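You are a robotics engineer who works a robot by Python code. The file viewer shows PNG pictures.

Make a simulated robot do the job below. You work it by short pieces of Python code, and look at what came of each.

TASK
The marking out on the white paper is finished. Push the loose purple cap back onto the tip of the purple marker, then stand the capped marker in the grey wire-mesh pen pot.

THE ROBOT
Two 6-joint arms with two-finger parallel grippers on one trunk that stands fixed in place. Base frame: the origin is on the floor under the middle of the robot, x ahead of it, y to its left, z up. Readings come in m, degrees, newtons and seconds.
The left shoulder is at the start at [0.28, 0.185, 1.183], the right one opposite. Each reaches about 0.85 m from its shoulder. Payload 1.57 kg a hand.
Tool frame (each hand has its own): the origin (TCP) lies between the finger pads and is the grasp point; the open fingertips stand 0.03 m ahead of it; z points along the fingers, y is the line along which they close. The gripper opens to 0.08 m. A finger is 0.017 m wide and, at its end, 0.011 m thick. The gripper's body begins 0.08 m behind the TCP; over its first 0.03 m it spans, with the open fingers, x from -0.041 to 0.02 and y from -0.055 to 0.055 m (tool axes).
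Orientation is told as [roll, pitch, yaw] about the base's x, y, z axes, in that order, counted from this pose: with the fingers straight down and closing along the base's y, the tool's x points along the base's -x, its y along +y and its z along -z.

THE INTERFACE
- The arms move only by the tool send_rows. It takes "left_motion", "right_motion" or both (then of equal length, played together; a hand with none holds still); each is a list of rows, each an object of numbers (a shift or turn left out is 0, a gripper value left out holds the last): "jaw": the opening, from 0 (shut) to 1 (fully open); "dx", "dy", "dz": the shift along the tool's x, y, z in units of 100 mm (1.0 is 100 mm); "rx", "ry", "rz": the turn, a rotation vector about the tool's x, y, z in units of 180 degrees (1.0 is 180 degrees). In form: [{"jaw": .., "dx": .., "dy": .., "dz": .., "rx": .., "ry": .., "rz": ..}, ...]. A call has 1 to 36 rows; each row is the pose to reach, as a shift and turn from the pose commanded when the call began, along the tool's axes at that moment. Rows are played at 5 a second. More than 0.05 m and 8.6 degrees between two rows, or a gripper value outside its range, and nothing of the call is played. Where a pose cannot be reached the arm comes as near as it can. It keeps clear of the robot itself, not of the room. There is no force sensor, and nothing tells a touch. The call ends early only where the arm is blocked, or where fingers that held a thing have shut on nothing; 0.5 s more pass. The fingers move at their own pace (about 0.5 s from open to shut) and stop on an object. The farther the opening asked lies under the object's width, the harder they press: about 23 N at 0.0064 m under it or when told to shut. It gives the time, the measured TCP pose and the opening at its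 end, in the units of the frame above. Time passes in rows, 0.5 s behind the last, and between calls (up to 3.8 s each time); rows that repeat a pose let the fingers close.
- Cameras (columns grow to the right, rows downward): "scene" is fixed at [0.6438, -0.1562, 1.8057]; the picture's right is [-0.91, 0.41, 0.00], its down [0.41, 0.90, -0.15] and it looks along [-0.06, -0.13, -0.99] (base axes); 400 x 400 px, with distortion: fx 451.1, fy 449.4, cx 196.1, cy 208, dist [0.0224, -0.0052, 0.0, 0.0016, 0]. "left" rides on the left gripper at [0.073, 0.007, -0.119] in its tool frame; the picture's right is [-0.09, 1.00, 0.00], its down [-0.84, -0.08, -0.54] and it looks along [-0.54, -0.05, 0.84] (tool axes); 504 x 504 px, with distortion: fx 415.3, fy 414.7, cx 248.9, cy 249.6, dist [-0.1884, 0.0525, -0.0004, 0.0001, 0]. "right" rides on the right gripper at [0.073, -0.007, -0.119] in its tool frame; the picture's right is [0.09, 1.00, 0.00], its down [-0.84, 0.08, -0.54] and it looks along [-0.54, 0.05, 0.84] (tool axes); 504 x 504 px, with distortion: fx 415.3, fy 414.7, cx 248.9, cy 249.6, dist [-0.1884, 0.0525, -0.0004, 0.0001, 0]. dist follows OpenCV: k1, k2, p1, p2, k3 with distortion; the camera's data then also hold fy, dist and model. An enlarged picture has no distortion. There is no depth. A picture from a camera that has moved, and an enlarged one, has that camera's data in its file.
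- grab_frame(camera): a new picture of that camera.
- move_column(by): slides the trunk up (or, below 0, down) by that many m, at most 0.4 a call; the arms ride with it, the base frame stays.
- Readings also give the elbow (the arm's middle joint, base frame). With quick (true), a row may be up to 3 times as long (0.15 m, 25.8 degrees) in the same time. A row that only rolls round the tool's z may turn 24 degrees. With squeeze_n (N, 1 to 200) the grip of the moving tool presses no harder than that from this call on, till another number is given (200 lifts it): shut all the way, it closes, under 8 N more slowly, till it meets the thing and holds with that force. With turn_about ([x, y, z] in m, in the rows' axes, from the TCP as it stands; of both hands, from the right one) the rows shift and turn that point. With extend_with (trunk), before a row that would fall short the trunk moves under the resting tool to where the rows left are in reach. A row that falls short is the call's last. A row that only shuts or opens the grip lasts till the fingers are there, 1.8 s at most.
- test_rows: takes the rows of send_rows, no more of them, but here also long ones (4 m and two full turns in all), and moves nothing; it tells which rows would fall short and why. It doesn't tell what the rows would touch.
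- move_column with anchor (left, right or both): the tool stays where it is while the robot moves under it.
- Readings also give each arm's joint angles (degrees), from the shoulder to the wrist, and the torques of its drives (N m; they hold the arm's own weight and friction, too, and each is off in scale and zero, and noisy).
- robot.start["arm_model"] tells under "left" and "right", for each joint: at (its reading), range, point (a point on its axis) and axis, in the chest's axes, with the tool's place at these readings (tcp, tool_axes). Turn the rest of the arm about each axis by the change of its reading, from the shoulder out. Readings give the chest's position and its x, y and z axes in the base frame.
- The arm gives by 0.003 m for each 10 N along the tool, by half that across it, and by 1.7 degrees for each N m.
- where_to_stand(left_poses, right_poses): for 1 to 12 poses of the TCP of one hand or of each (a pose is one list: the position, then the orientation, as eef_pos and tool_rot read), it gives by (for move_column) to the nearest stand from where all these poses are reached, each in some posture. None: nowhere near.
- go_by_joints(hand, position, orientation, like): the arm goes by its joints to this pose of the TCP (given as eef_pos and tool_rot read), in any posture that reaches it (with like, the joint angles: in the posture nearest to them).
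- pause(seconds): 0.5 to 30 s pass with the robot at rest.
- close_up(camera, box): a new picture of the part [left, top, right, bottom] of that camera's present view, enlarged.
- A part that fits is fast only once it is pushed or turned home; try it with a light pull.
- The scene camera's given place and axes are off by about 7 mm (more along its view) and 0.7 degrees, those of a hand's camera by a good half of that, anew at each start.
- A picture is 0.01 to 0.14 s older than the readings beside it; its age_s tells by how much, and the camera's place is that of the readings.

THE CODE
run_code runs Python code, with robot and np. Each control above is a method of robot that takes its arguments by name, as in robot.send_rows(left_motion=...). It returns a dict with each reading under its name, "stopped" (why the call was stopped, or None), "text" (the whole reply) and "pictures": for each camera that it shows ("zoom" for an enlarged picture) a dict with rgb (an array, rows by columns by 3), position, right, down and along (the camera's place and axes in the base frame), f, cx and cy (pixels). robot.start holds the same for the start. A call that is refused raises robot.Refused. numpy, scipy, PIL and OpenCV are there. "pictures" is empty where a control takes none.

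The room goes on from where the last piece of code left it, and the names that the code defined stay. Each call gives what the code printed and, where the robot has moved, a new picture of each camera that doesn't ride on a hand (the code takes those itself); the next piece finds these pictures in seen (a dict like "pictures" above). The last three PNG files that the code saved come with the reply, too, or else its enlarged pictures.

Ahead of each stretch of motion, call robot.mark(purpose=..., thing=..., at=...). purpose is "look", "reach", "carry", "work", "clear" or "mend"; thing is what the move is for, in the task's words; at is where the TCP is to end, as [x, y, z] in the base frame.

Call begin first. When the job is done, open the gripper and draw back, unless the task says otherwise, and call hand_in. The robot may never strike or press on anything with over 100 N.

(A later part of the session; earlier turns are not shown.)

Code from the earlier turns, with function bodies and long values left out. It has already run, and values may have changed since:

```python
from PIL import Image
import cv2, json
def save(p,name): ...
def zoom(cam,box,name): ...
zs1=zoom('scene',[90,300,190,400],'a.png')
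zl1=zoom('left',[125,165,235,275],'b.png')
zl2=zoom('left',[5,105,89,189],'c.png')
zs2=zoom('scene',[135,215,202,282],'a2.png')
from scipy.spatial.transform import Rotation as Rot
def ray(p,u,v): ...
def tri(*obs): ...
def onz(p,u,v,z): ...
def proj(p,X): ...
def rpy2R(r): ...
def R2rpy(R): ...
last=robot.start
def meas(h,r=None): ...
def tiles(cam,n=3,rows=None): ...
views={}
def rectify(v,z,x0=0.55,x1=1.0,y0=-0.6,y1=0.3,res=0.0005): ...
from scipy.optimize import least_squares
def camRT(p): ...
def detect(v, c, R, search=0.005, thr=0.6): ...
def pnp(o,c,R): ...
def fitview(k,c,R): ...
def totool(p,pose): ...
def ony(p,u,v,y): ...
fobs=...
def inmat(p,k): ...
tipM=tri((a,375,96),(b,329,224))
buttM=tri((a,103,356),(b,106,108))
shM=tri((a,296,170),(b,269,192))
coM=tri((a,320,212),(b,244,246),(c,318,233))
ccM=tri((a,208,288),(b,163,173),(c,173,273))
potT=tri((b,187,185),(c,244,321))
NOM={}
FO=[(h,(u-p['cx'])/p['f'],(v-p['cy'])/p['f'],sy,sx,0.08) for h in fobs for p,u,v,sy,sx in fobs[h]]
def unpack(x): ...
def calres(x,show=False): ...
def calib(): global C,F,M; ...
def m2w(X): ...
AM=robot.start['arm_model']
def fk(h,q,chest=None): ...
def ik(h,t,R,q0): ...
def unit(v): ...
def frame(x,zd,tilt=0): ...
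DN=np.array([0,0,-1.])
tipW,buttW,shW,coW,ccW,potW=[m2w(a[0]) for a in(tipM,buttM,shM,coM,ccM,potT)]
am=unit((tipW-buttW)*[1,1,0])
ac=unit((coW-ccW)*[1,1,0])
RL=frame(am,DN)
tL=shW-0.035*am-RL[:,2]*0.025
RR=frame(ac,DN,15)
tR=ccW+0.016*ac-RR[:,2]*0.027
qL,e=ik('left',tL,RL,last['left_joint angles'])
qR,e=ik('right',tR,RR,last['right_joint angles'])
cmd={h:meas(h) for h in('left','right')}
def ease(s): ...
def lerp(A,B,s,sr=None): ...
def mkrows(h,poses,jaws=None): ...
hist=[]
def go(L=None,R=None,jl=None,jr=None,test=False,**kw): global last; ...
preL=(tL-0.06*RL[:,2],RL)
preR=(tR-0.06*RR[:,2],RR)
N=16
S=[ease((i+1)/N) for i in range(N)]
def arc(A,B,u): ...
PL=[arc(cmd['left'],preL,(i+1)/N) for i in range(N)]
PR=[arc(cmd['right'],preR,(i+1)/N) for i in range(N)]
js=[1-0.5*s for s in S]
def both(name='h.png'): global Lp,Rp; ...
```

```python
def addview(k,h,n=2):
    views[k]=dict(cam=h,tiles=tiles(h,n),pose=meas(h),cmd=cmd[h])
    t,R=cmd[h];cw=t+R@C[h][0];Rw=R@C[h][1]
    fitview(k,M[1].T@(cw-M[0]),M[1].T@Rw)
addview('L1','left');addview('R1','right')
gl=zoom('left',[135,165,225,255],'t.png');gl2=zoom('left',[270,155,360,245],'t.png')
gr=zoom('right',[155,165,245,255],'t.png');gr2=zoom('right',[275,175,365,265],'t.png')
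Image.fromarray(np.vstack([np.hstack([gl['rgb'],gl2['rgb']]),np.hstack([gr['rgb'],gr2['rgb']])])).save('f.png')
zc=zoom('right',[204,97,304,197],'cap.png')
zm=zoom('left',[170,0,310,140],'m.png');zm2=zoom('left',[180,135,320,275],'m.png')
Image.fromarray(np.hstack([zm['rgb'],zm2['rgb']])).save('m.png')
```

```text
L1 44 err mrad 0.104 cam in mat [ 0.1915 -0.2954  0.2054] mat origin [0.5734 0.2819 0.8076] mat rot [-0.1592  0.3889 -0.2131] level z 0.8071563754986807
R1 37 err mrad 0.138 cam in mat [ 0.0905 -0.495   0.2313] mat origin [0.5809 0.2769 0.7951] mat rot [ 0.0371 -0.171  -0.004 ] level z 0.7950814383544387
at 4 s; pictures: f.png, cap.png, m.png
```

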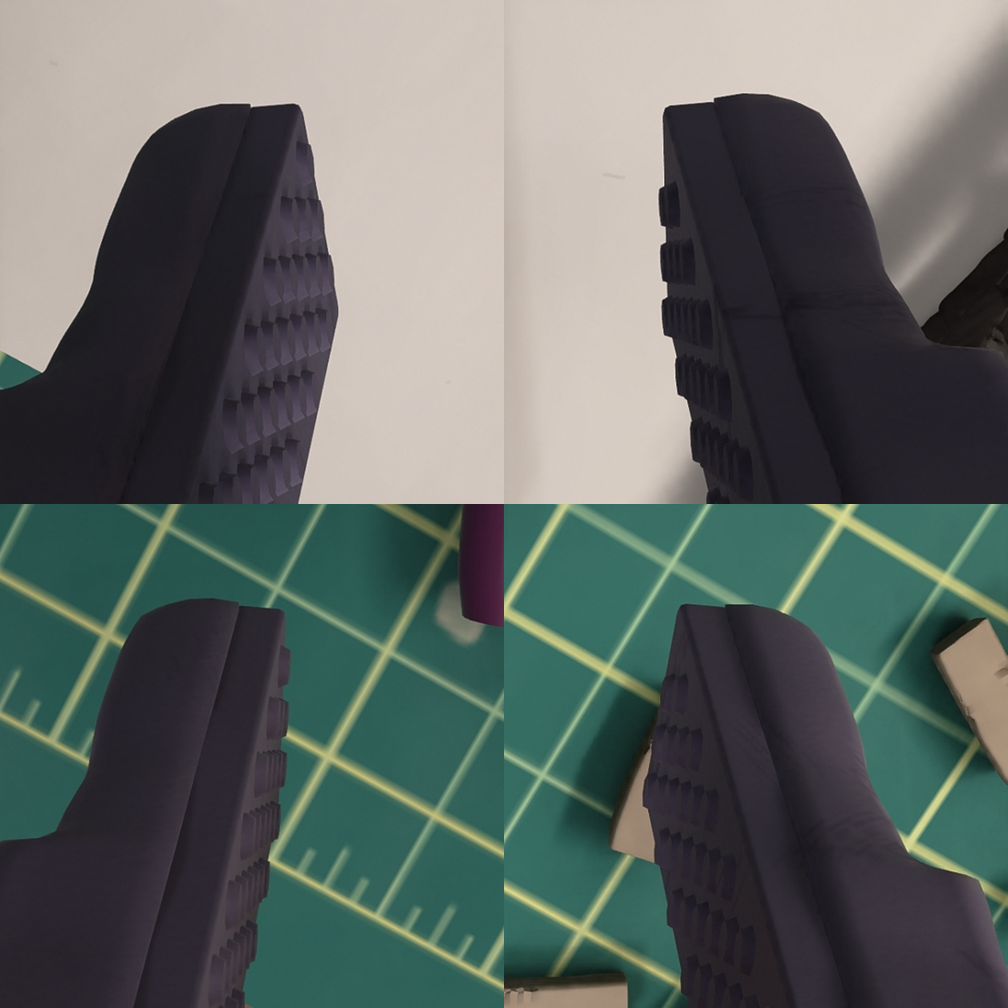

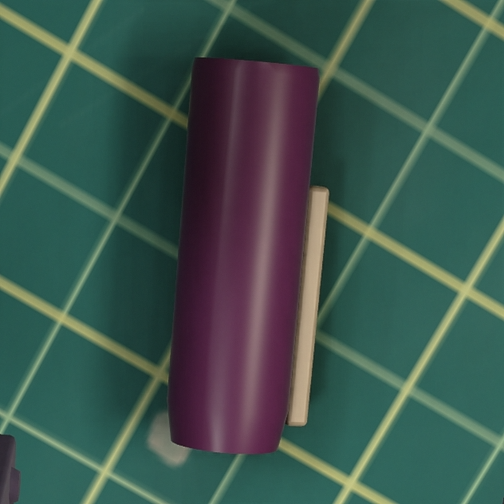

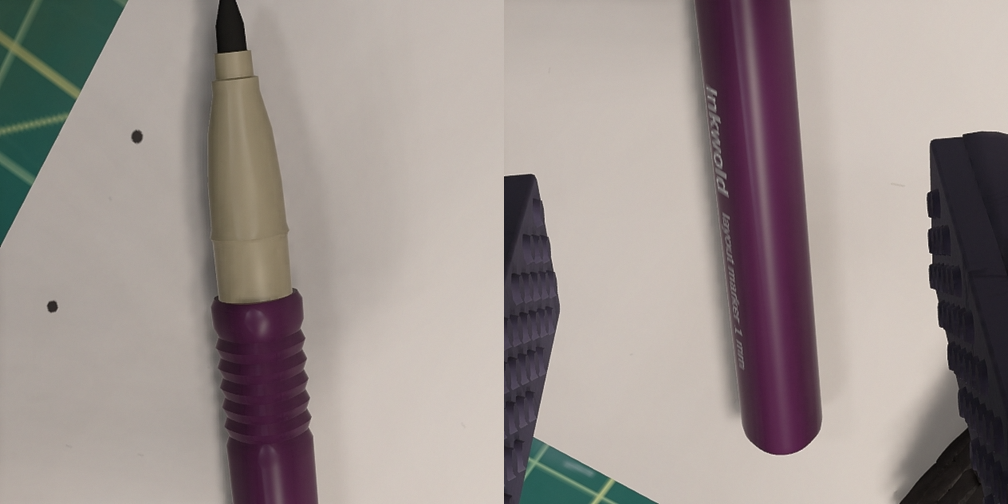

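```python
for h,p,u,v,sy,sx in[('left',gl,301,104,-1,1),('left',gl,338,305,-1,-1),('left',gl2,160,108,1,1),('right',gr,285,105,-1,1),('right',gr2,176,100,1,1)]:
    FO.append((h,(u-p['cx'])/p['f'],(v-p['cy'])/p['f'],sy,sx,0.04))
calib()
c=inmat(zc,'R1');z=0.0068
P=[onz(c,*uv,z) for uv in[(194,58),(319,67),(169,380),(288,390),(172,443),(279,451)]]
print(np.array(P),'dia',np.linalg.norm(P[0]-P[1]),np.linalg.norm(P[2]-P[3]))
co=(P[0]+P[1])/2;cc=(P[4]+P[5])/2;print('cap',co,cc,np.linalg.norm(co-cc),unit(co-cc),unit(co-(P[2]+P[3])/2))
a,b=inmat(zl2,'L0'),inmat(zs2,'S0')
for X in(tri((c,327,189),(a,313,265),(b,203,241)),tri((c,305,425),(a,240,311),(b,152,196))):
    d=X[0]-cc;e=unit(co-cc);print('clip',X,'along',d@e,'side',d@np.cross(DN,e))
c=inmat(zm,'L1');d=inmat(zm2,'L1');z=0.0072
Q=[onz(c,213,305,z),onz(c,302,297,z),onz(d,239,425,z),onz(d,317,419,z),onz(c,216,52,z),onz(c,247,50,z),onz(c,218,290,z),onz(c,293,284,z)]
print(np.array(Q),np.linalg.norm(Q[0]-Q[1]),np.linalg.norm(Q[2]-Q[3]),np.linalg.norm(Q[6]-Q[7]))
sh=(Q[0]+Q[1])/2;bt=(Q[2]+Q[3])/2;print(sh,bt,unit(sh-bt),unit((Q[4]+Q[5])/2-bt))
print('wall',tri((inmat(zl1,'L0'),404,332),(inmat(zs1,'S0'),175,287)),tri((inmat(zl1,'L0'),404,450),(inmat(zs1,'S0'),116,315)))
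```

```text
L0 tcp [0.6043 0.0507 1.2191] err mm [-0.296  -0.4354  0.0916] deg [-0.0131 -0.0214 -0.0443]
R0 tcp [ 0.3973 -0.3974  1.2058] err mm [ 0.4241  1.0295 -0.2248] deg [ 0.0141 -0.0518 -0.0979]
L1 tcp [ 0.8067 -0.0738  0.8941] err mm [-0.32    0.0021  0.2348] deg [ 0.0591 -0.0341  0.0637]
R1 tcp [ 0.6932 -0.2511  0.8934] err mm [ 0.3033 -0.5136  0.097 ] deg [0.0509 0.0192 0.0627]
chi2 21.82002332297149 72 mat [ 0.5778  0.2779  0.8027 -0.0008] +- [0.0012 0.0006 0.0013 0.0017] 
L [-0.0053 -0.0004  0.0053 -0.0015  0.0079  0.0018] 
R [ 0.0035 -0.002  -0.006   0.0031 -0.0028 -0.0034] 
F [-0.0004  0.0007 -0.0003 -0.    ]
[[ 0.0884 -0.4893  0.0068]
 [ 0.1003 -0.4834  0.0068]
 [ 0.1026 -0.5199  0.0068]
 [ 0.1146 -0.5143  0.0068]
 [ 0.1063 -0.5259  0.0068]
 [ 0.1172 -0.5207  0.0068]] dia 0.013274919941898148 0.013258636785720444
cap [ 0.0944 -0.4863  0.0068] [ 0.1118 -0.5233  0.0068] 0.040834154905386534 [-0.4268  0.9044  0.    ] [-0.4209  0.9071  0.    ]
clip (array([ 0.1077, -0.4936,  0.0055]), [0.22, 0.36, 0.15]) along 0.02859666542180875 side 0.008985557845975238
clip (array([ 0.1182, -0.5165,  0.0064]), [0.33, 0.11, 0.32]) along 0.0034139332543333973 side 0.0086792308373315
[[ 0.2039 -0.3285  0.0072]
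 [ 0.2137 -0.3206  0.0072]
 [ 0.2639 -0.4019  0.0072]
 [ 0.2737 -0.394   0.0072]
 [ 0.1878 -0.3026  0.0072]
 [ 0.191  -0.3002  0.0072]
 [ 0.2034 -0.3264  0.0072]
 [ 0.2116 -0.3199  0.0072]] 0.012590275966643928 0.012603981650152404 0.010544849298761575
[ 0.2088 -0.3245  0.0072] [ 0.2688 -0.3979  0.0072] [-0.6332  0.774   0.    ] [-0.6353  0.7723  0.    ]
wall (array([ 0.2725, -0.2993,  0.002 ]), [0.2, 0.2]) (array([ 0.3   , -0.3019,  0.0302]), [0.7, 0.7])
at 4 s; pictures: none, as the robot has not moved
```

```python
am=M[1]@unit([-0.634,0.773,0]);ac=M[1]@unit([-0.4215,0.9068,0])
RL=frame(am,DN);tL=m2w(sh)-0.033*am;tL[2]=0.8344
RR=frame(ac,DN,15);g=m2w(co)-0.0245*ac+0.0011*RR[:,1];tR=g-RR[:,2]*(0.8347-g[2])/np.cos(np.radians(15))
def truepose(k):
    v=views[k];cw=m2w(v['c']);Rw=M[1]@v['R'];cc_,Rc=C[v['cam']];Rt=Rw@Rc.T;return cw-Rt@cc_,Rt
off={}
for h,k in(('left','L1'),('right','R1')):
    t,R=truepose(k);off[h]=t-cmd[h][0];print(h,off[h],Rot.from_matrix(R@cmd[h][1].T).as_rotvec(degrees=True))
    cmd[h]=(t,R)   # rebase the book-kept command on the measured pose
print(tL,tR)
N=5;S=[ease((i+1)/N) for i in range(N)]
robot.mark(purpose='reach',thing='purple marker (left hand) and loose purple cap (right hand)',at=tL.tolist())
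js=[0.5-0.15*s for s in S]
go([lerp(cmd['left'],(tL,RL),s) for s in S],[lerp(cmd['right'],(tR,RR),s) for s in S],js,js)
both()
```

```text
left [-0.0005  0.0001  0.0002] [0.2138 0.0927 0.0404]
right [ 0.002  -0.0005  0.0004] [0.0106 0.1069 0.1889]
[ 0.8072 -0.0723  0.8344] [ 0.6859 -0.2364  0.8347]
clock: 5.1
left_eef_pos: [0.8064, -0.0728, 0.834]
left_tool_rot: [0.2, -0.1, -50.7]
left_width: 0.0293
left_joint angles: [-26.1, 80.3, 0.0, 46.1, -0.2, 53.5, -24.5]
left_joint torques: [-0.14, -19.53, -0.03, -4.97, -0.04, -0.14, 0.05]
left_elbow: [0.577, 0.0386, 1.2052]
right_eef_pos: [0.6834, -0.2354, 0.8344]
right_tool_rot: [0.0, 14.8, -65.3]
right_width: 0.0291
right_joint angles: [13.4, 60.8, 0.0, 98.7, 22.6, 31.7, 31.4]
right_joint torques: [0.44, -12.36, -0.23, -2.56, 0.04, 0.07, -0.04]
right_elbow: [0.5761, -0.256, 1.3113]
left joints allow a turn about the tool's z of: [140.0, -190.0]
right joints allow a turn about the tool's z of: [140.0, -200.0]
trunk travel left (down, up): [-0.778, 0.212]
chest position: [0.2795, 0.0006, 1.1829]
chest axes: [[1.0, 0.0, 0.0], [0.0, 1.0, 0.0], [0.0, 0.0, 1.0]]
left meas-cmd mm [-0.8 -0.5 -0.4] deg [ 0.05 -0.22 -0.01]
right meas-cmd mm [-2.5  1.  -0.3] deg [-0.18 -0.08 -0.18]
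at 5 s; pictures: scene, h.png
```

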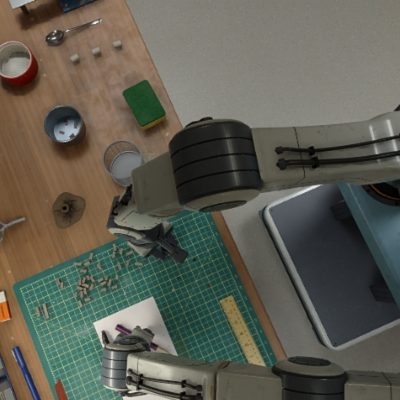

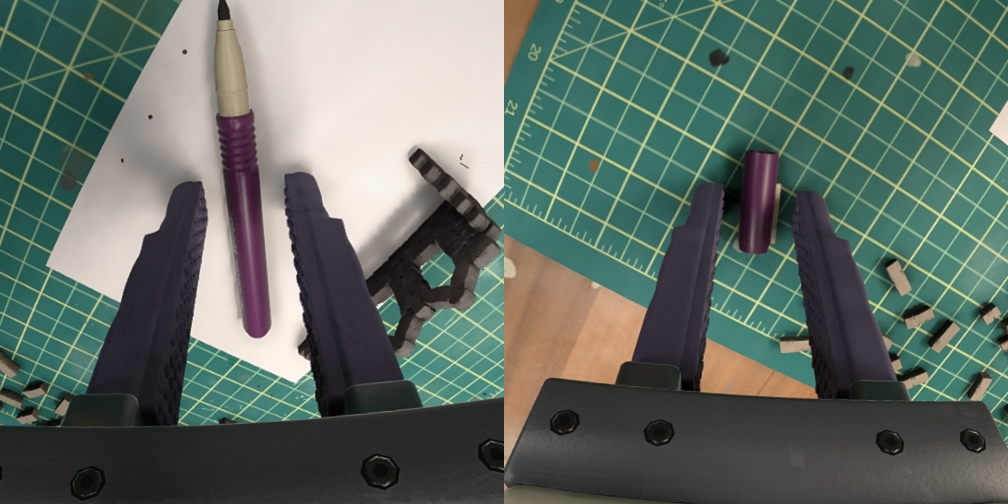

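```python
addview('R2','right')
try: addview('L2','left')
except Exception as e: print(e); views.pop('L2')
for k in('L2','R2'):
    if k in views:
        t,R=truepose(k);print(k,t,R2rpy(R))
        if k=='R2': print('cap mouth in tool',R.T@(m2w(co)-t),'closed',R.T@(m2w(cc)-t))
        else: print('shoulder in tool',R.T@(m2w(sh)-t),'butt',R.T@(m2w(bt)-t))
pre_c=zoom('right',[195,140,321,266],'t.png');pre_m=zoom('left',[130,0,340,210],'t.png')
Image.fromarray(np.hstack([pre_m['rgb'],pre_c['rgb']])).save('t.png')
```

```text
R2 30 err mrad 0.162 cam in mat [ 0.0809 -0.4784  0.1723] mat origin [0.5801 0.2764 0.7938] mat rot [-0.0428 -0.1002 -0.0527] level z 0.79430029806532
L2 24 err mrad 0.146 cam in mat [ 0.1912 -0.2929  0.1451] mat origin [0.5727 0.2823 0.8083] mat rot [-0.211   0.4093 -0.2682] level z 0.8079686961225244
L2 [ 0.8071 -0.0718  0.8343] [  0.17    -0.1909 -50.6267]
shoulder in tool [ 0.0326 -0.0003  0.0243] butt [-0.0622 -0.0005  0.0246]
R2 [ 0.6846 -0.2349  0.8347] [  0.2403  14.7273 -65.2093]
cap mouth in tool [ 0.0219 -0.0008  0.0318] closed [-0.0175 -0.0004  0.0214]
at 5 s; pictures: t.png
```

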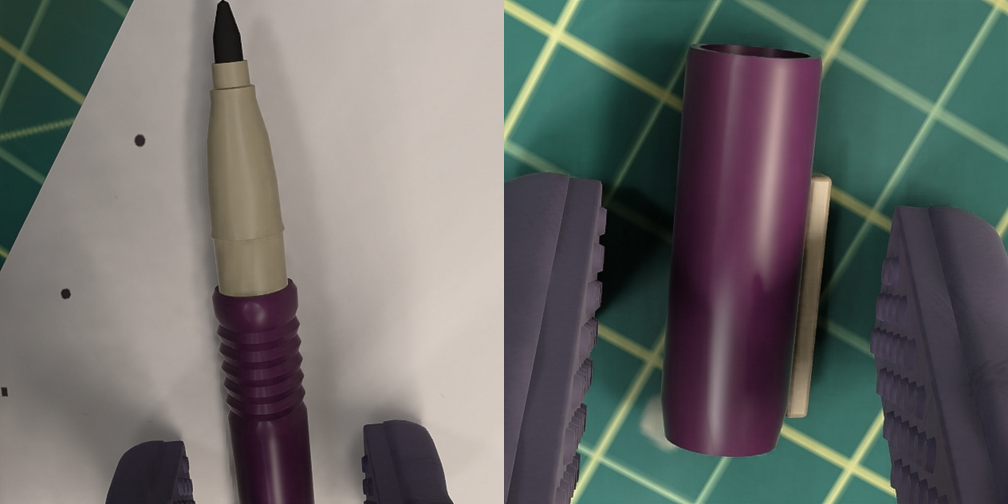

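```python
for h,k in(('left','L2'),('right','R2')): cmd[h]=truepose(k)
robot.mark(purpose='reach',thing='purple marker (left hand) and loose purple cap (right hand)',at=cmd['left'][0].tolist())
go([cmd['left']],[cmd['right']],[0],[0])
both()
g_c=zoom('right',[195,140,321,266],'t.png');g_m=zoom('left',[130,0,340,210],'t.png')
Image.fromarray(np.hstack([g_m['rgb'],g_c['rgb']])).save('t.png')
```

```text
clock: 5.6
left_eef_pos: [0.8064, -0.0728, 0.834]
left_tool_rot: [-0.3, -0.3, -50.7]
left_width: 0.0113
left_joint angles: [-25.9, 80.2, 0.0, 46.2, 0.4, 53.5, -25.1]
left_joint torques: [0.52, -20.0, -0.02, -5.13, 0.04, -0.04, -0.01]
left_elbow: [0.5803, 0.0431, 1.2035]
right_eef_pos: [0.6837, -0.2343, 0.8331]
right_tool_rot: [-0.1, 14.8, -65.3]
right_width: 0.0142
right_joint angles: [13.4, 60.8, 0.0, 98.7, 22.4, 31.7, 31.6]
right_joint torques: [-0.62, -12.22, -0.49, -4.53, 0.18, -0.07, -0.04]
right_elbow: [0.5761, -0.256, 1.3113]
left joints allow a turn about the tool's z of: [140.0, -190.0]
right joints allow a turn about the tool's z of: [140.0, -200.0]
trunk travel left (down, up): [-0.778, 0.212]
chest position: [0.2794, 0.0005, 1.1828]
chest axes: [[1.0, -0.0001, 0.0001], [0.0001, 1.0, 0.0001], [-0.0001, -0.0001, 1.0]]
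left meas-cmd mm [-0.7 -1.  -0.3] deg [-0.38  0.29 -0.08]
right meas-cmd mm [-0.9  0.6 -1.6] deg [-0.07  0.33 -0.  ]
at 6 s; pictures: scene, h.png, t.png
```

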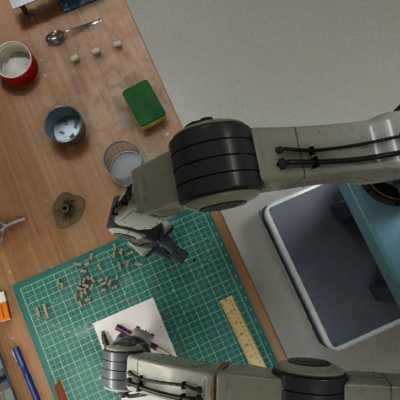

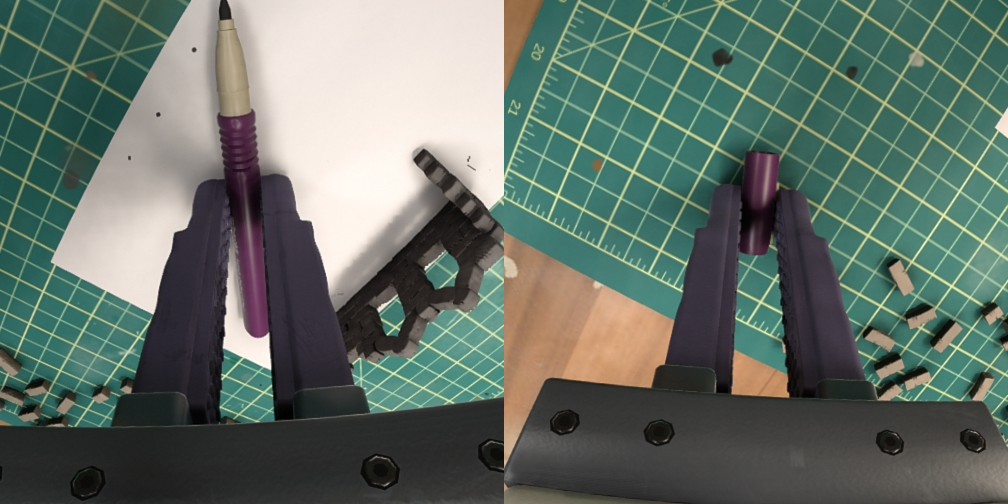

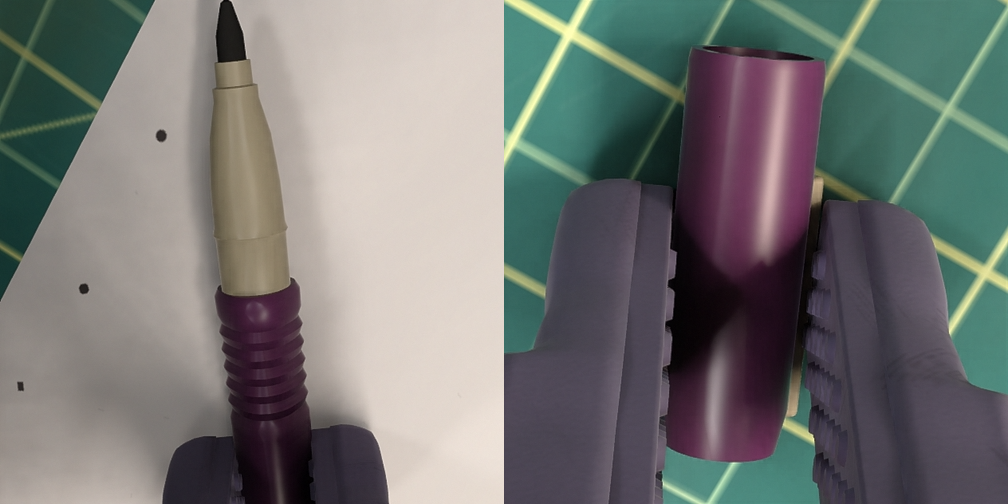

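```python
# object frames in the tool frames: origin = marker shoulder / cap mouth, x = outward axis
shT=np.array([0.0326,0.0,0.0243]);coT=np.array([0.0219,-0.0005,0.0318])
psi=np.radians(200);ax=np.array([np.cos(psi),np.sin(psi),0]);J=np.array([0.71,-0.13,0.90])
zl=Rot.from_rotvec(ax*np.radians(45)).apply(DN);zr=Rot.from_rotvec(-ax*np.radians(38)).apply(DN)
A=frame(ax,zl);B=frame(-ax,zr,14.8)
mateL=(J-A@shT,A);mateR=(J+0.043*ax-B@coT,B)
def bez(P,s):
    P=[np.array(p,float) for p in P]
    while len(P)>1:P=[a+(b-a)*s for a,b in zip(P[:-1],P[1:])]
    return P[0]
UP=-DN;N=20
def path(h,goal,u,pre,lift=0.13):
    t0,R0=cmd[h];s=ease(u)
    return bez([t0,t0+lift*UP,goal[0]+pre,goal[0]],s),lerp(cmd[h],goal,0,rs(u))[1]
def trap(x,a=0.25):
    x=np.clip(x,0,1);v=1/(1-a)
    return v*x*x/(2*a) if x<a else (1-v*(1-x)**2/(2*a) if x>1-a else v*(x-a/2))
PL=[];PR=[]
for i in range(N):
    u=(i+1)/N;s=trap(u,0.2)
    t0=cmd['left'][0];PL.append((bez([t0,t0+0.12*UP,mateL[0]+[0.02,0.02,0],mateL[0]],trap(u/0.92,0.2)),lerp(cmd['left'],mateL,trap((u-0.2)/0.68,0.2))[1]))
    t0=cmd['right'][0];PR.append((bez([t0,t0+0.08*UP,mateR[0]+0.07*ax,mateR[0]],s),lerp(cmd['right'],mateR,trap((u-0.1)/0.78,0.2))[1]))
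from scipy.spatial import cKDTree
def box(x,y,z,st=0.008):
    return np.stack(np.meshgrid(*[np.linspace(a,b,max(2,int((b-a)/st)+1)) for a,b in(x,y,z)],indexing='ij'),-1).reshape(-1,3)
HAND=np.vstack([box((-.009,.009),(-.019,.019),(-0.01,.03),.004),box((-.011,.011),(-.028,.028),(-0.08,-.01),.005),box((-.041,.02),(-.055,.055),(-.11,-.08)),box((-.05,.05),(-.06,.06),(-.26,-.11),.012),box((.02,.10),(-.035,.035),(-.15,-.10))])
MK=np.array([[x,0,0] for x in np.arange(-.098,.037,.004)])+shT
def W(p,X): return X@p[1].T+p[0]
q1,q2=last['left_joint angles'],last['right_joint angles']
for a,b in zip(PL,PR):
    q1,e1=ik('left',*a,q1);q2,e2=ik('right',*b,q2);T=cKDTree(W(b,HAND))
    print(a[0].round(3),b[0].round(3),q1.round(),round(e1),q2.round(),round(e2),'hands',round(T.query(W(a,HAND))[0].min(),3),'tip-cap',round(np.linalg.norm(W(a,MK)[-1]-W(b,coT)),3),'butt',W(a,MK)[0].round(3))
go(PL,PR,test=True)
```

```text
[ 0.807 -0.072  0.838] [ 0.685 -0.235  0.837] [-26.  80.   0.  46.  -0.  54. -25.] 0 [13. 61.  0. 99. 22. 32. 31.] 0 hands 0.075 tip-cap 0.21 butt [ 0.849 -0.122  0.814]
[ 0.807 -0.072  0.847] [ 0.684 -0.235  0.842] [-26.  78.   0.  47.  -0.  54. -25.] 0 [13. 60.  0. 99. 22. 32. 32.] 0 hands 0.075 tip-cap 0.21 butt [ 0.848 -0.122  0.823]
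[ 0.806 -0.072  0.861] [ 0.683 -0.234  0.85 ] [-26.  76.   0.  49.  -0.  54. -24.] 0 [ 14.  58.   0. 100.  22.  33.  33.] 0 hands 0.074 tip-cap 0.209 butt [ 0.848 -0.123  0.837]
[ 0.804 -0.073  0.878] [ 0.68  -0.233  0.861] [-26.  74.   0.  52.  -0.  54. -24.] 0 [ 14.  57.   0. 100.  22.  35.  36.] 0 hands 0.073 tip-cap 0.207 butt [ 0.846 -0.123  0.854]
[ 0.801 -0.073  0.892] [ 0.676 -0.231  0.872] [-26.  71.   0.  54.   1.  54. -24.] 0 [ 15.  56.   0. 101.  23.  38.  41.] 0 hands 0.072 tip-cap 0.201 butt [ 0.843 -0.123  0.868]
[ 0.796 -0.074  0.903] [ 0.67  -0.228  0.882] [-25.  68.   0.  58.   4.  53. -23.] 0 [ 15.  55.   0. 102.  25.  40.  47.] 0 hands 0.069 tip-cap 0.191 butt [ 0.842 -0.123  0.881]
[ 0.791 -0.076  0.911] [ 0.663 -0.225  0.89 ] [-24.  66.   0.  62.   9.  51. -22.] 0 [ 16.  54.   0. 103.  27.  42.  52.] 0 hands 0.071 tip-cap 0.177 butt [ 0.841 -0.121  0.891]
[ 0.786 -0.077  0.917] [ 0.655 -0.221  0.897] [-23.  64.   0.  67.  15.  48. -21.] 0 [ 17.  53.   0. 104.  30.  44.  57.] 0 hands 0.076 tip-cap 0.162 butt [ 0.839 -0.119  0.899]
[ 0.78  -0.079  0.92 ] [ 0.648 -0.216  0.902] [-22.  61.   0.  71.  22.  44. -22.] 0 [ 18.  52.   0. 106.  33.  45.  61.] 0 hands 0.082 tip-cap 0.145 butt [ 0.837 -0.116  0.904]
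[ 0.773 -0.082  0.922] [ 0.641 -0.211  0.907] [-21.  60.   0.  76.  30.  41. -23.] 0 [ 19.  51.   0. 108.  36.  45.  66.] 0 hands 0.091 tip-cap 0.129 butt [ 0.834 -0.113  0.908]
[ 0.767 -0.084  0.923] [ 0.635 -0.206  0.911] [-20.  58.   0.  81.  39.  37. -26.] 0 [ 20.  51.   0. 110.  39.  46.  69.] 0 hands 0.094 tip-cap 0.112 butt [ 0.83  -0.11   0.909]
[ 0.76  -0.087  0.922] [ 0.63  -0.201  0.914] [-19.  57.   0.  86.  50.  34. -31.] 0 [ 21.  50.   0. 112.  42.  46.  73.] 0 hands 0.094 tip-cap 0.096 butt [ 0.826 -0.107  0.909]
[ 0.754 -0.09   0.921] [ 0.627 -0.195  0.916] [-19.  56.   0.  91.  63.  32. -38.] 0 [ 21.  50.   0. 114.  46.  46.  77.] 0 hands 0.097 tip-cap 0.079 butt [ 0.821 -0.103  0.907]
[ 0.748 -0.093  0.92 ] [ 0.626 -0.19   0.918] [-19.  56.   0.  95.  77.  32. -46.] 0 [ 22.  50.   0. 115.  50.  46.  81.] 0 hands 0.099 tip-cap 0.063 butt [ 0.816 -0.101  0.905]
[ 0.742 -0.097  0.918] [ 0.626 -0.185  0.919] [-19.  56.   0.  99.  91.  32. -54.] 0 [ 22.  50.   0. 117.  54.  46.  84.] 0 hands 0.103 tip-cap 0.047 butt [ 0.81  -0.098  0.903]
[ 0.738 -0.1    0.917] [ 0.63  -0.179  0.919] [-19.  56.   0. 102. 102.  34. -60.] 0 [ 22.  50.   0. 117.  57.  46.  87.] 0 hands 0.098 tip-cap 0.034 butt [ 0.806 -0.096  0.901]
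[ 0.736 -0.102  0.917] [ 0.636 -0.175  0.919] [-19.  56.   0. 104. 107.  35. -62.] 0 [ 21.  50.   0. 117.  59.  46.  89.] 0 hands 0.091 tip-cap 0.023 butt [ 0.803 -0.096  0.9  ]
[ 0.735 -0.103  0.917] [ 0.642 -0.172  0.919] [-19.  56.   0. 104. 108.  35. -63.] 0 [ 21.  50.   0. 116.  59.  46.  90.] 0 hands 0.085 tip-cap 0.015 butt [ 0.802 -0.096  0.9  ]
[ 0.735 -0.103  0.917] [ 0.646 -0.17   0.92 ] [-19.  56.   0. 104. 108.  35. -63.] 0 [ 20.  50.   0. 115.  59.  46.  91.] 0 hands 0.081 tip-cap 0.011 butt [ 0.802 -0.096  0.9  ]
[ 0.735 -0.103  0.917] [ 0.647 -0.17   0.92 ] [-19.  56.   0. 104. 108.  35. -63.] 0 [ 20.  51.   0. 115.  59.  46.  91.] 0 hands 0.079 tip-cap 0.009 butt [ 0.802 -0.096  0.9  ]
every row is in reach
at 6 s; pictures: scene
```

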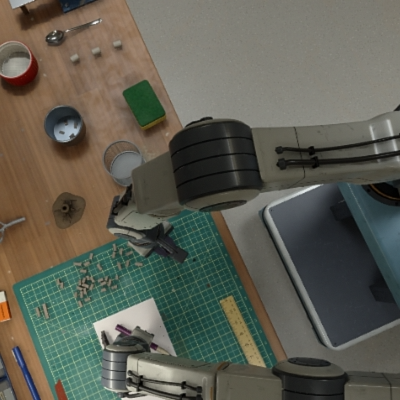

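```python
robot.mark(purpose='carry',thing='purple cap, to the tip of the purple marker',at=mateR[0].tolist())
go(PL,PR)
both()
g_c=zoom('right',[195,140,321,266],'t.png');g_m=zoom('left',[130,0,340,210],'t.png')
Image.fromarray(np.hstack([g_m['rgb'],g_c['rgb']])).save('t.png')
```

```text
clock: 10.0
left_eef_pos: [0.7356, -0.1034, 0.9187]
left_tool_rot: [-45.2, 0.1, 19.7]
left_width: 0.0113
left_joint angles: [-18.9, 55.8, 0.0, 104.2, 107.3, 35.7, -62.4]
left_joint torques: [0.19, -16.68, -0.07, -3.45, 0.1, 0.65, 0.07]
left_elbow: [0.5584, 0.0925, 1.3383]
right_eef_pos: [0.647, -0.1709, 0.9189]
right_tool_rot: [-39.1, 11.5, -169.4]
right_width: 0.0141
right_joint angles: [20.1, 50.7, 0.0, 115.2, 59.2, 46.3, 91.1]
right_joint torques: [0.07, -11.87, -0.38, -3.07, 0.13, 0.7, 0.0]
right_elbow: [0.5402, -0.281, 1.3663]
left joints allow a turn about the tool's z of: [110.0, -230.0]
right joints allow a turn about the tool's z of: [80.0, -260.0]
trunk travel left (down, up): [-0.778, 0.212]
chest position: [0.2796, 0.0005, 1.1827]
chest axes: [[1.0, 0.0, -0.0001], [0.0, 1.0, 0.0001], [0.0001, -0.0001, 1.0]]
left meas-cmd mm [ 0.8 -0.7  1.5] deg [-0.22  0.03 -0.3 ]
right meas-cmd mm [-0.5 -1.3 -0.6] deg [ 0.13  0.14 -0.13]
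at 10 s; pictures: scene, h.png, t.png
```

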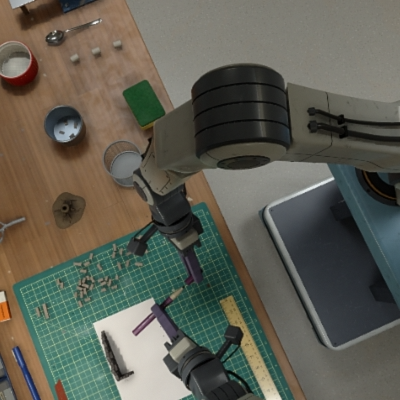

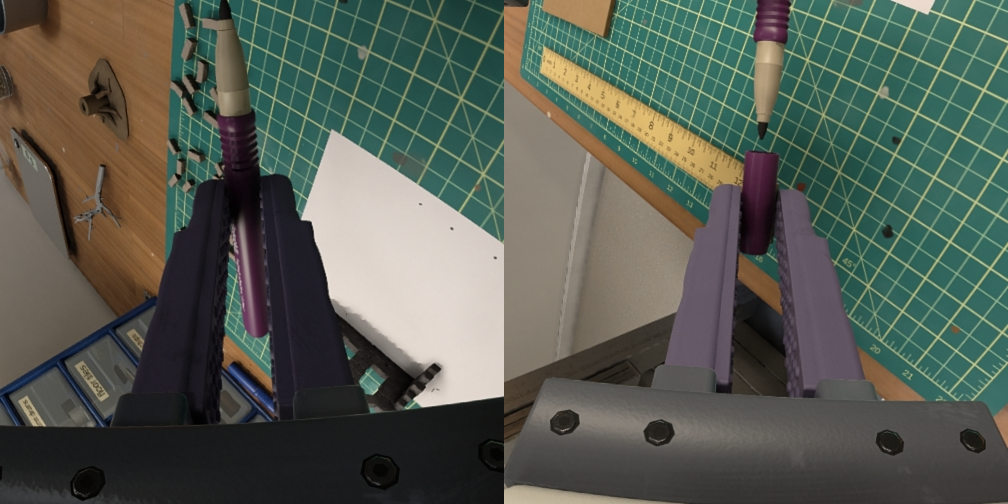

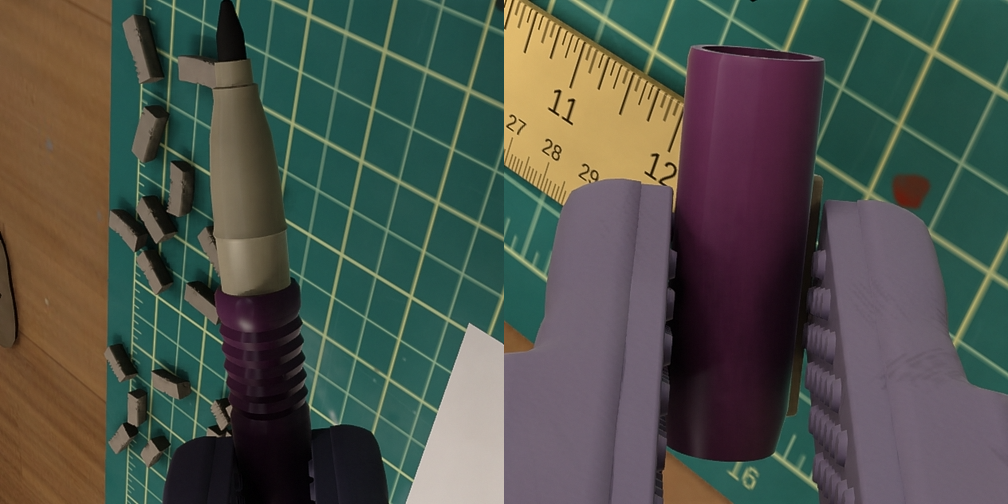

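```python
addview('L3','left');addview('R3','right')
calib()
tl,Rl=truepose('L3');tr,Rr=truepose('R3')
print('shoulder',tl+Rl@shT,'axis',Rl[:,0]);cax=B.T@(-ax);print('mouth',tr+Rr@coT,'axis',Rr@cax)
zs5=zoom('scene',[130,258,210,338],'s5.png')
zs6=zoom('scene',[155,260,215,320],'s6.png')
zr5=zoom('right',[180,0,348,168],'r5.png')
Image.fromarray(np.hstack([zs5['rgb'],zs6['rgb']])).resize((1600,800),Image.LANCZOS).save('s5.png')
```

```text
L3 24 err mrad 0.112 cam in mat [ 0.0646 -0.3245  0.1909] mat origin [0.5728 0.2799 0.8033] mat rot [-0.3679 -0.1808 -0.1955] level z 0.8055501025237795
R3 62 err mrad 0.083 cam in mat [ 0.1376 -0.5101  0.2319] mat origin [0.5739 0.2789 0.7953] mat rot [-0.0729 -0.0002  0.0679] level z 0.795929645796753
L0 tcp [0.6044 0.0509 1.2191] err mm [-0.212  -0.2007  0.1368] deg [-0.0079  0.0049 -0.0693]
R0 tcp [ 0.3975 -0.3971  1.2059] err mm [ 0.5681  1.2779 -0.1373] deg [-0.0311 -0.0331 -0.1234]
L1 tcp [ 0.8065 -0.0741  0.8942] err mm [-0.5026 -0.2887  0.2754] deg [ 0.0826 -0.0213  0.0387]
R1 tcp [ 0.6929 -0.2513  0.8933] err mm [-0.0306 -0.7328  0.0154] deg [0.0455 0.0755 0.0502]
R2 tcp [ 0.6842 -0.2351  0.8346] err mm [0.8349 0.3154 0.1902] deg [ 0.0261 -0.1851  0.0168]
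L2 tcp [ 0.8069 -0.0721  0.8343] err mm [0.4847 0.6745 0.347 ] deg [-0.0657 -0.0218  0.0483]
L3 tcp [ 0.7347 -0.104   0.9182] err mm [-0.905  -0.6234 -0.4535] deg [0.0039 0.0375 0.0084]
R3 tcp [ 0.6469 -0.1712  0.9187] err mm [-0.1135 -0.345  -0.1873] deg [0.0559 0.002  0.0106]
chi2 28.682642345126844 96 mat [ 0.577   0.2782  0.8033 -0.0006] +- [0.0008 0.0004 0.0008 0.0014] 
L [-0.0045 -0.0004  0.0048 -0.002   0.0082  0.0012] 
R [ 0.0042 -0.0022 -0.0065  0.0027 -0.0018 -0.0036] 
F [ 0.0002  0.0008 -0.0005 -0.    ]
shoulder [ 0.7098 -0.1313  0.9012] axis [-0.9414 -0.3372  0.0023]
mouth [ 0.669  -0.1463  0.8992] axis [ 0.9404  0.3401 -0.0012]
at 10 s; pictures: s6.png, r5.png, s5.png
```

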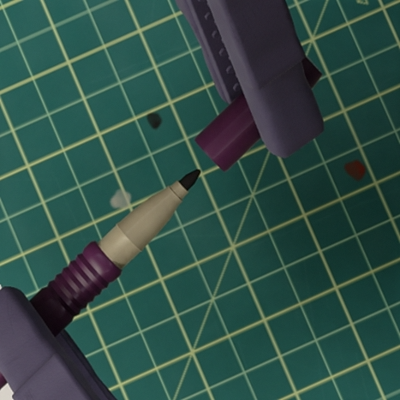

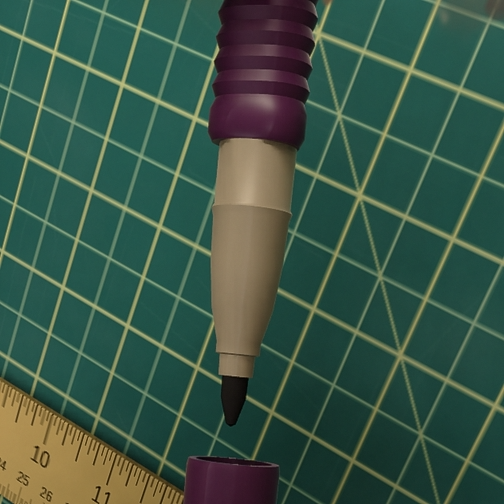

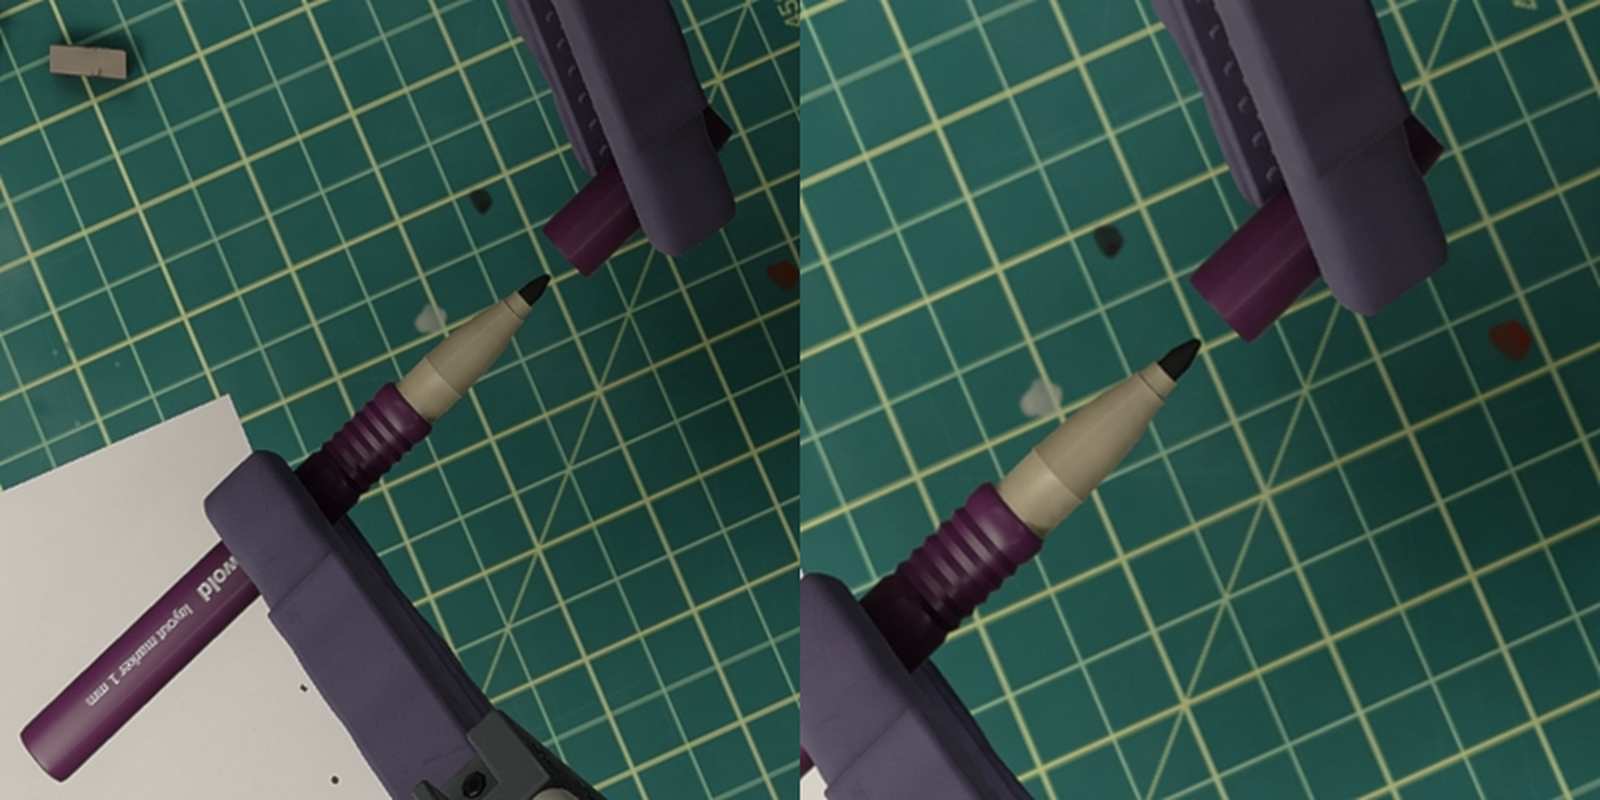

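```python
l,r,s=inmat(g_m,'L3'),inmat(zr5,'R3'),inmat(zs6,'S0');rc=inmat(g_c,'R3')
p1=tri((l,232.5,60),(r,235.5,376),(s,184,185));p2=tri((l,250.5,236),(r,252,209.5),(s,129.5,236.5))
p0=tri((r,231,425),(s,199.5,170.5));p3=tri((inmat(Lp,'L3'),257,327),(inmat(zs5,'S0'),20.5,379))
m0=tri((rc,253,52),(s,209,154.5))
for p in(p0,p1,p2,p3,m0):print(m2w(p[0]),p[1])
print('marker axis',unit(p1[0]-p2[0]),unit(p1[0]-p3[0]))
print('in left tool',[Rl.T@(m2w(p[0])-tl) for p in(p0,p1,p2,p3,m0)]);print('mouth in right tool',Rr.T@(m2w(m0[0])-tr))
def plane(p,pts):
    # pts: two (left,right) silhouette pairs
    ds=[unit(ray(p,*a)[1]+ray(p,*b)[1]) for a,b in pts];return p['position'],unit(np.cross(*ds))
oc,nc=plane(rc,[((184,70),(320,82)),((165,420),(284,430))])
print('cap plane normal',nc,'marker pts off plane mm',[round(1000*(p[0]-oc)@nc,2) for p in(p0,p1,p2,p3)])
zs7=zoom('scene',[178,262,208,292],'s7.png');Image.fromarray(zs7['rgb']).resize((800,800),Image.LANCZOS).save('s7.png')
s7=inmat(zs7,'S0');im=cv2.resize(zs7['rgb'],(800,800),interpolation=cv2.INTER_CUBIC)
e=M[1].T@(Rr@cax);n=unit(np.cross(e,m0[0]-s7['position']))
for sg in(-1,1):
    for k in np.arange(0,0.0401,0.004):
        u=proj(s7,m0[0]-e*k+sg*n*0.00663)*2+0.5;cv2.circle(im,(int(round(u[0])),int(round(u[1]))),1,(255,255,0),-1)
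Image.fromarray(im).save('s7.png')
```

```text
[ 0.6744 -0.1438  0.9002] [0.48, 0.48]
[ 0.6806 -0.1419  0.9009] [0.16, 0.27, 0.33]
[ 0.7014 -0.1345  0.9009] [0.41, 0.43, 0.23]
[ 0.8013 -0.0995  0.9006] [0.63, 0.63]
[ 0.6701 -0.1468  0.9008] [0.3, 0.3]
marker axis [-0.9428 -0.3333  0.0016] [-0.9434 -0.3317  0.0021]
in left tool [array([0.0701, 0.0009, 0.025 ]), array([0.0636, 0.0001, 0.0247]), array([0.0416, 0.0001, 0.0247]), array([-0.0643, -0.0005,  0.0252]), array([ 0.0752, -0.0005,  0.0256])]
mouth in right tool [ 0.0232 -0.0007  0.0303]
cap plane normal [-0.2917  0.7622  0.5779] marker pts off plane mm [np.float64(0.9), np.float64(0.96), np.float64(0.48), np.float64(-2.06)]
at 10 s; pictures: s7.png
```

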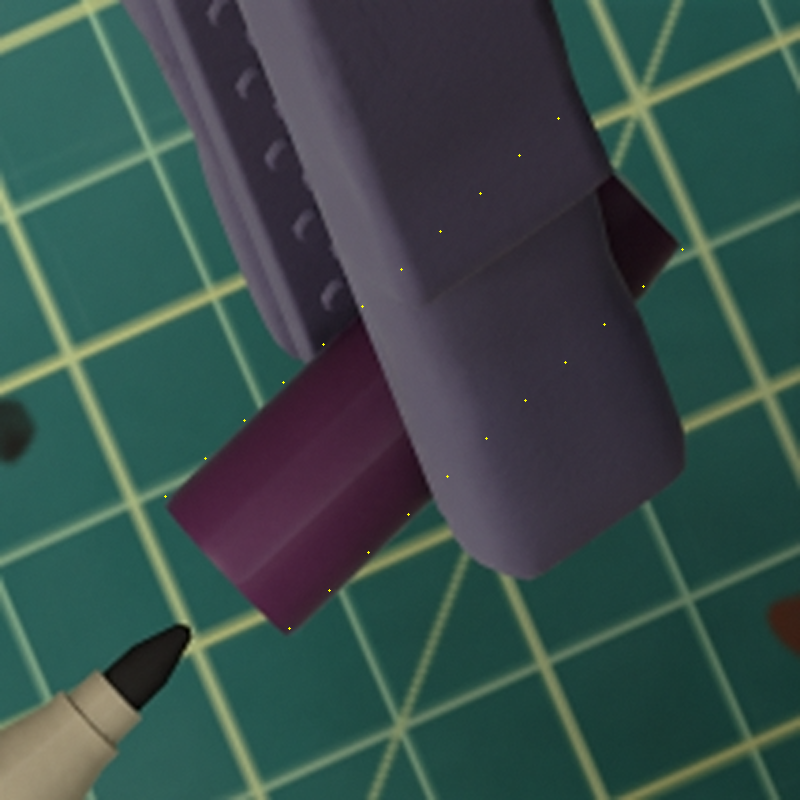

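```python
ax=M[1]@unit(p1[0]-p3[0])
cmd['left']=(tl,Rl);cmd['right']=(tr,Rr)
mouth=0.6*m2w(m0[0])+0.4*(tr+Rr@coT);coT=Rr.T@(mouth-tr)
oc,nc=plane(rc,[((184,70),(320,82)),((162,400),(287,410))]);nw=M[1]@nc
e=Rr@cax;e=unit(e-nw*(e@nw));cax=Rr.T@e
rv=np.cross(e,-ax);print('turn',np.degrees(rv))
B2=Rot.from_rotvec(rv).as_matrix()@Rr
nib=m2w(p1[0]);Jw=nib-0.0305*ax
def capat(d): return (Jw+d*ax-B2@coT,B2)
d0=(mouth-Jw)@ax;print('d0',d0,'lateral fix',Jw+d0*ax-mouth)
robot.mark(purpose='work',thing='push the purple cap onto the tip of the purple marker',at=capat(0.021)[0].tolist())
go(R=[capat(d0+(0.021-d0)*s) for s in(0.15,0.5,0.85,1)])
def look():
    global zL,zR
    zL=zoom('left',[150,0,318,168],'t.png');zR=zoom('right',[180,60,348,228],'t.png')
    Image.fromarray(np.hstack([zL['rgb'],zR['rgb']])).save('t.png')
both();look()
```

```text
turn [-0.1335  0.374  -1.0334]
d0 0.042398921157293254 lateral fix [-0.0003  0.0008  0.0008]
clock: 11.3
left_eef_pos: [0.7357, -0.1034, 0.919]
left_tool_rot: [-45.3, 0.1, 19.7]
left_width: 0.0113
left_joint angles: [-18.9, 55.7, 0.0, 104.2, 107.2, 35.7, -62.3]
left_joint torques: [0.18, -16.16, -0.05, -2.98, 0.14, 0.56, 0.01]
left_elbow: [0.5546, 0.0892, 1.3393]
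right_eef_pos: [0.6666, -0.162, 0.9209]
right_tool_rot: [-39.0, 10.7, -170.3]
right_width: 0.0141
right_joint angles: [17.9, 51.1, 0.0, 111.8, 58.8, 47.0, 96.1]
right_joint torques: [0.14, -12.19, -0.21, -3.53, 0.33, 0.57, -0.08]
right_elbow: [0.5475, -0.2713, 1.362]
right joints allow a turn about the tool's z of: [70.0, -260.0]
trunk travel left (down, up): [-0.778, 0.212]
chest position: [0.2796, 0.0006, 1.1827]
chest axes: [[1.0, 0.0, -0.0001], [0.0, 1.0, 0.0], [0.0001, 0.0, 1.0]]
left meas-cmd mm [1.  0.6 0.8] deg [-0.1  -0.07 -0.01]
right meas-cmd mm [0.1 0.9 1.2] deg [-0.16  0.4   0.1 ]
at 11 s; pictures: scene, h.png, t.png
```

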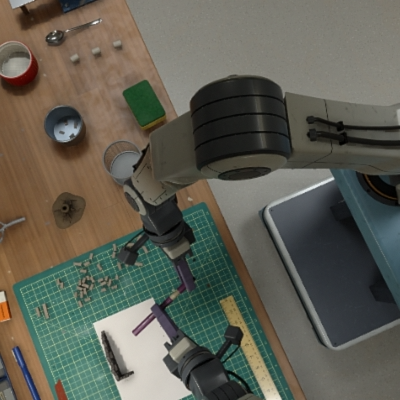

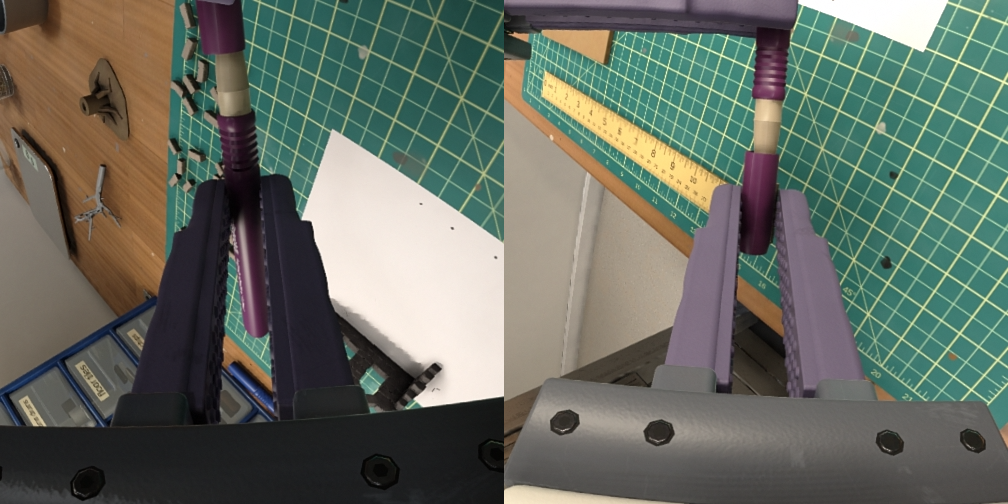

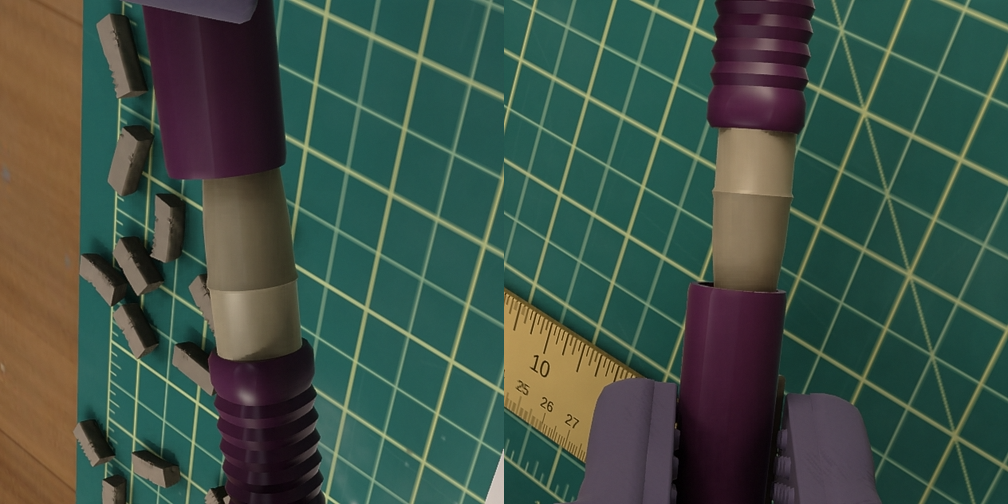

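```python
addview('L4','left');addview('R4','right')
tl,Rl=truepose('L4');tr,Rr=truepose('R4')
for h,(t,R) in(('left',(tl,Rl)),('right',(tr,Rr))):print(h,(t-cmd[h][0])*1000,Rot.from_matrix(R@cmd[h][1].T).as_rotvec(degrees=True))
l,r=inmat(zL,'L4'),inmat(zR,'R4')
def line(a,b,near):
    (o1,n1),(o2,n2)=a,b;d=unit(np.cross(n1,n2));d=d*np.sign(d@ax)
    P=np.linalg.solve(np.stack([n1,n2,d]),[n1@o1,n2@o2,d@(M[1].T@(near-M[0]))]);return m2w(P),M[1]@d
near=tr+Rr@coT
mk=line(plane(inmat(Lp,'L4'),[((218.6,24),(231.8,24)),((244.5,325),(269,324))]),plane(r,[((210,280),(276,284)),((204,110),(301,117))]),near)
cp=line(plane(l,[((165,165),(285,157)),((144,20),(273,12))]),plane(inmat(g_c,'R4'),[((184,70),(320,82)),((162,400),(287,410))]),near)
print('marker',mk,'\ncap',cp,'\noffset mm',(mk[0]-cp[0])*1000,'angle',np.degrees(np.cross(cp[1],mk[1])),'model mouth',near,'model axes',ax,-Rr@cax)
print('from local px',np.linalg.solve(np.stack([Rl[:,1],Rr[:,1],ax]),[1.77,1.29,0]))
```

```text
L4 25 err mrad 0.141 cam in mat [ 0.0648 -0.3244  0.1912] mat origin [0.5728 0.2798 0.8035] mat rot [-0.3489 -0.1854 -0.195 ] level z 0.8056388510110095
R4 63 err mrad 0.08 cam in mat [ 0.1574 -0.5024  0.234 ] mat origin [0.5734 0.2802 0.7925] mat rot [-0.1381  0.0856 -0.0249] level z 0.7934451569431036
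left [0.188  0.0239 0.2568] [-0.0514  0.0038 -0.0067]
right [-0.0963  0.0068  1.6719] [-0.1153  0.3175  0.048 ]
marker (array([ 0.6896, -0.1394,  0.9013]), array([-0.9361, -0.3515, -0.0144])) 
cap (array([ 0.6896, -0.1393,  0.9031]), array([-0.9431, -0.3325,  0.0089])) 
offset mm [ 0.0567 -0.0876 -1.8381] angle [ 0.4543 -1.2574  1.1579] model mouth [ 0.6894 -0.1387  0.9024] model axes [-0.9436 -0.3311  0.0021] [-0.9433 -0.3319  0.008 ]
from local px [-0.0643  0.1685 -2.3143]
at 11 s; pictures: 123_zoom.png, 124_zoom.png, 125_zoom.png
```

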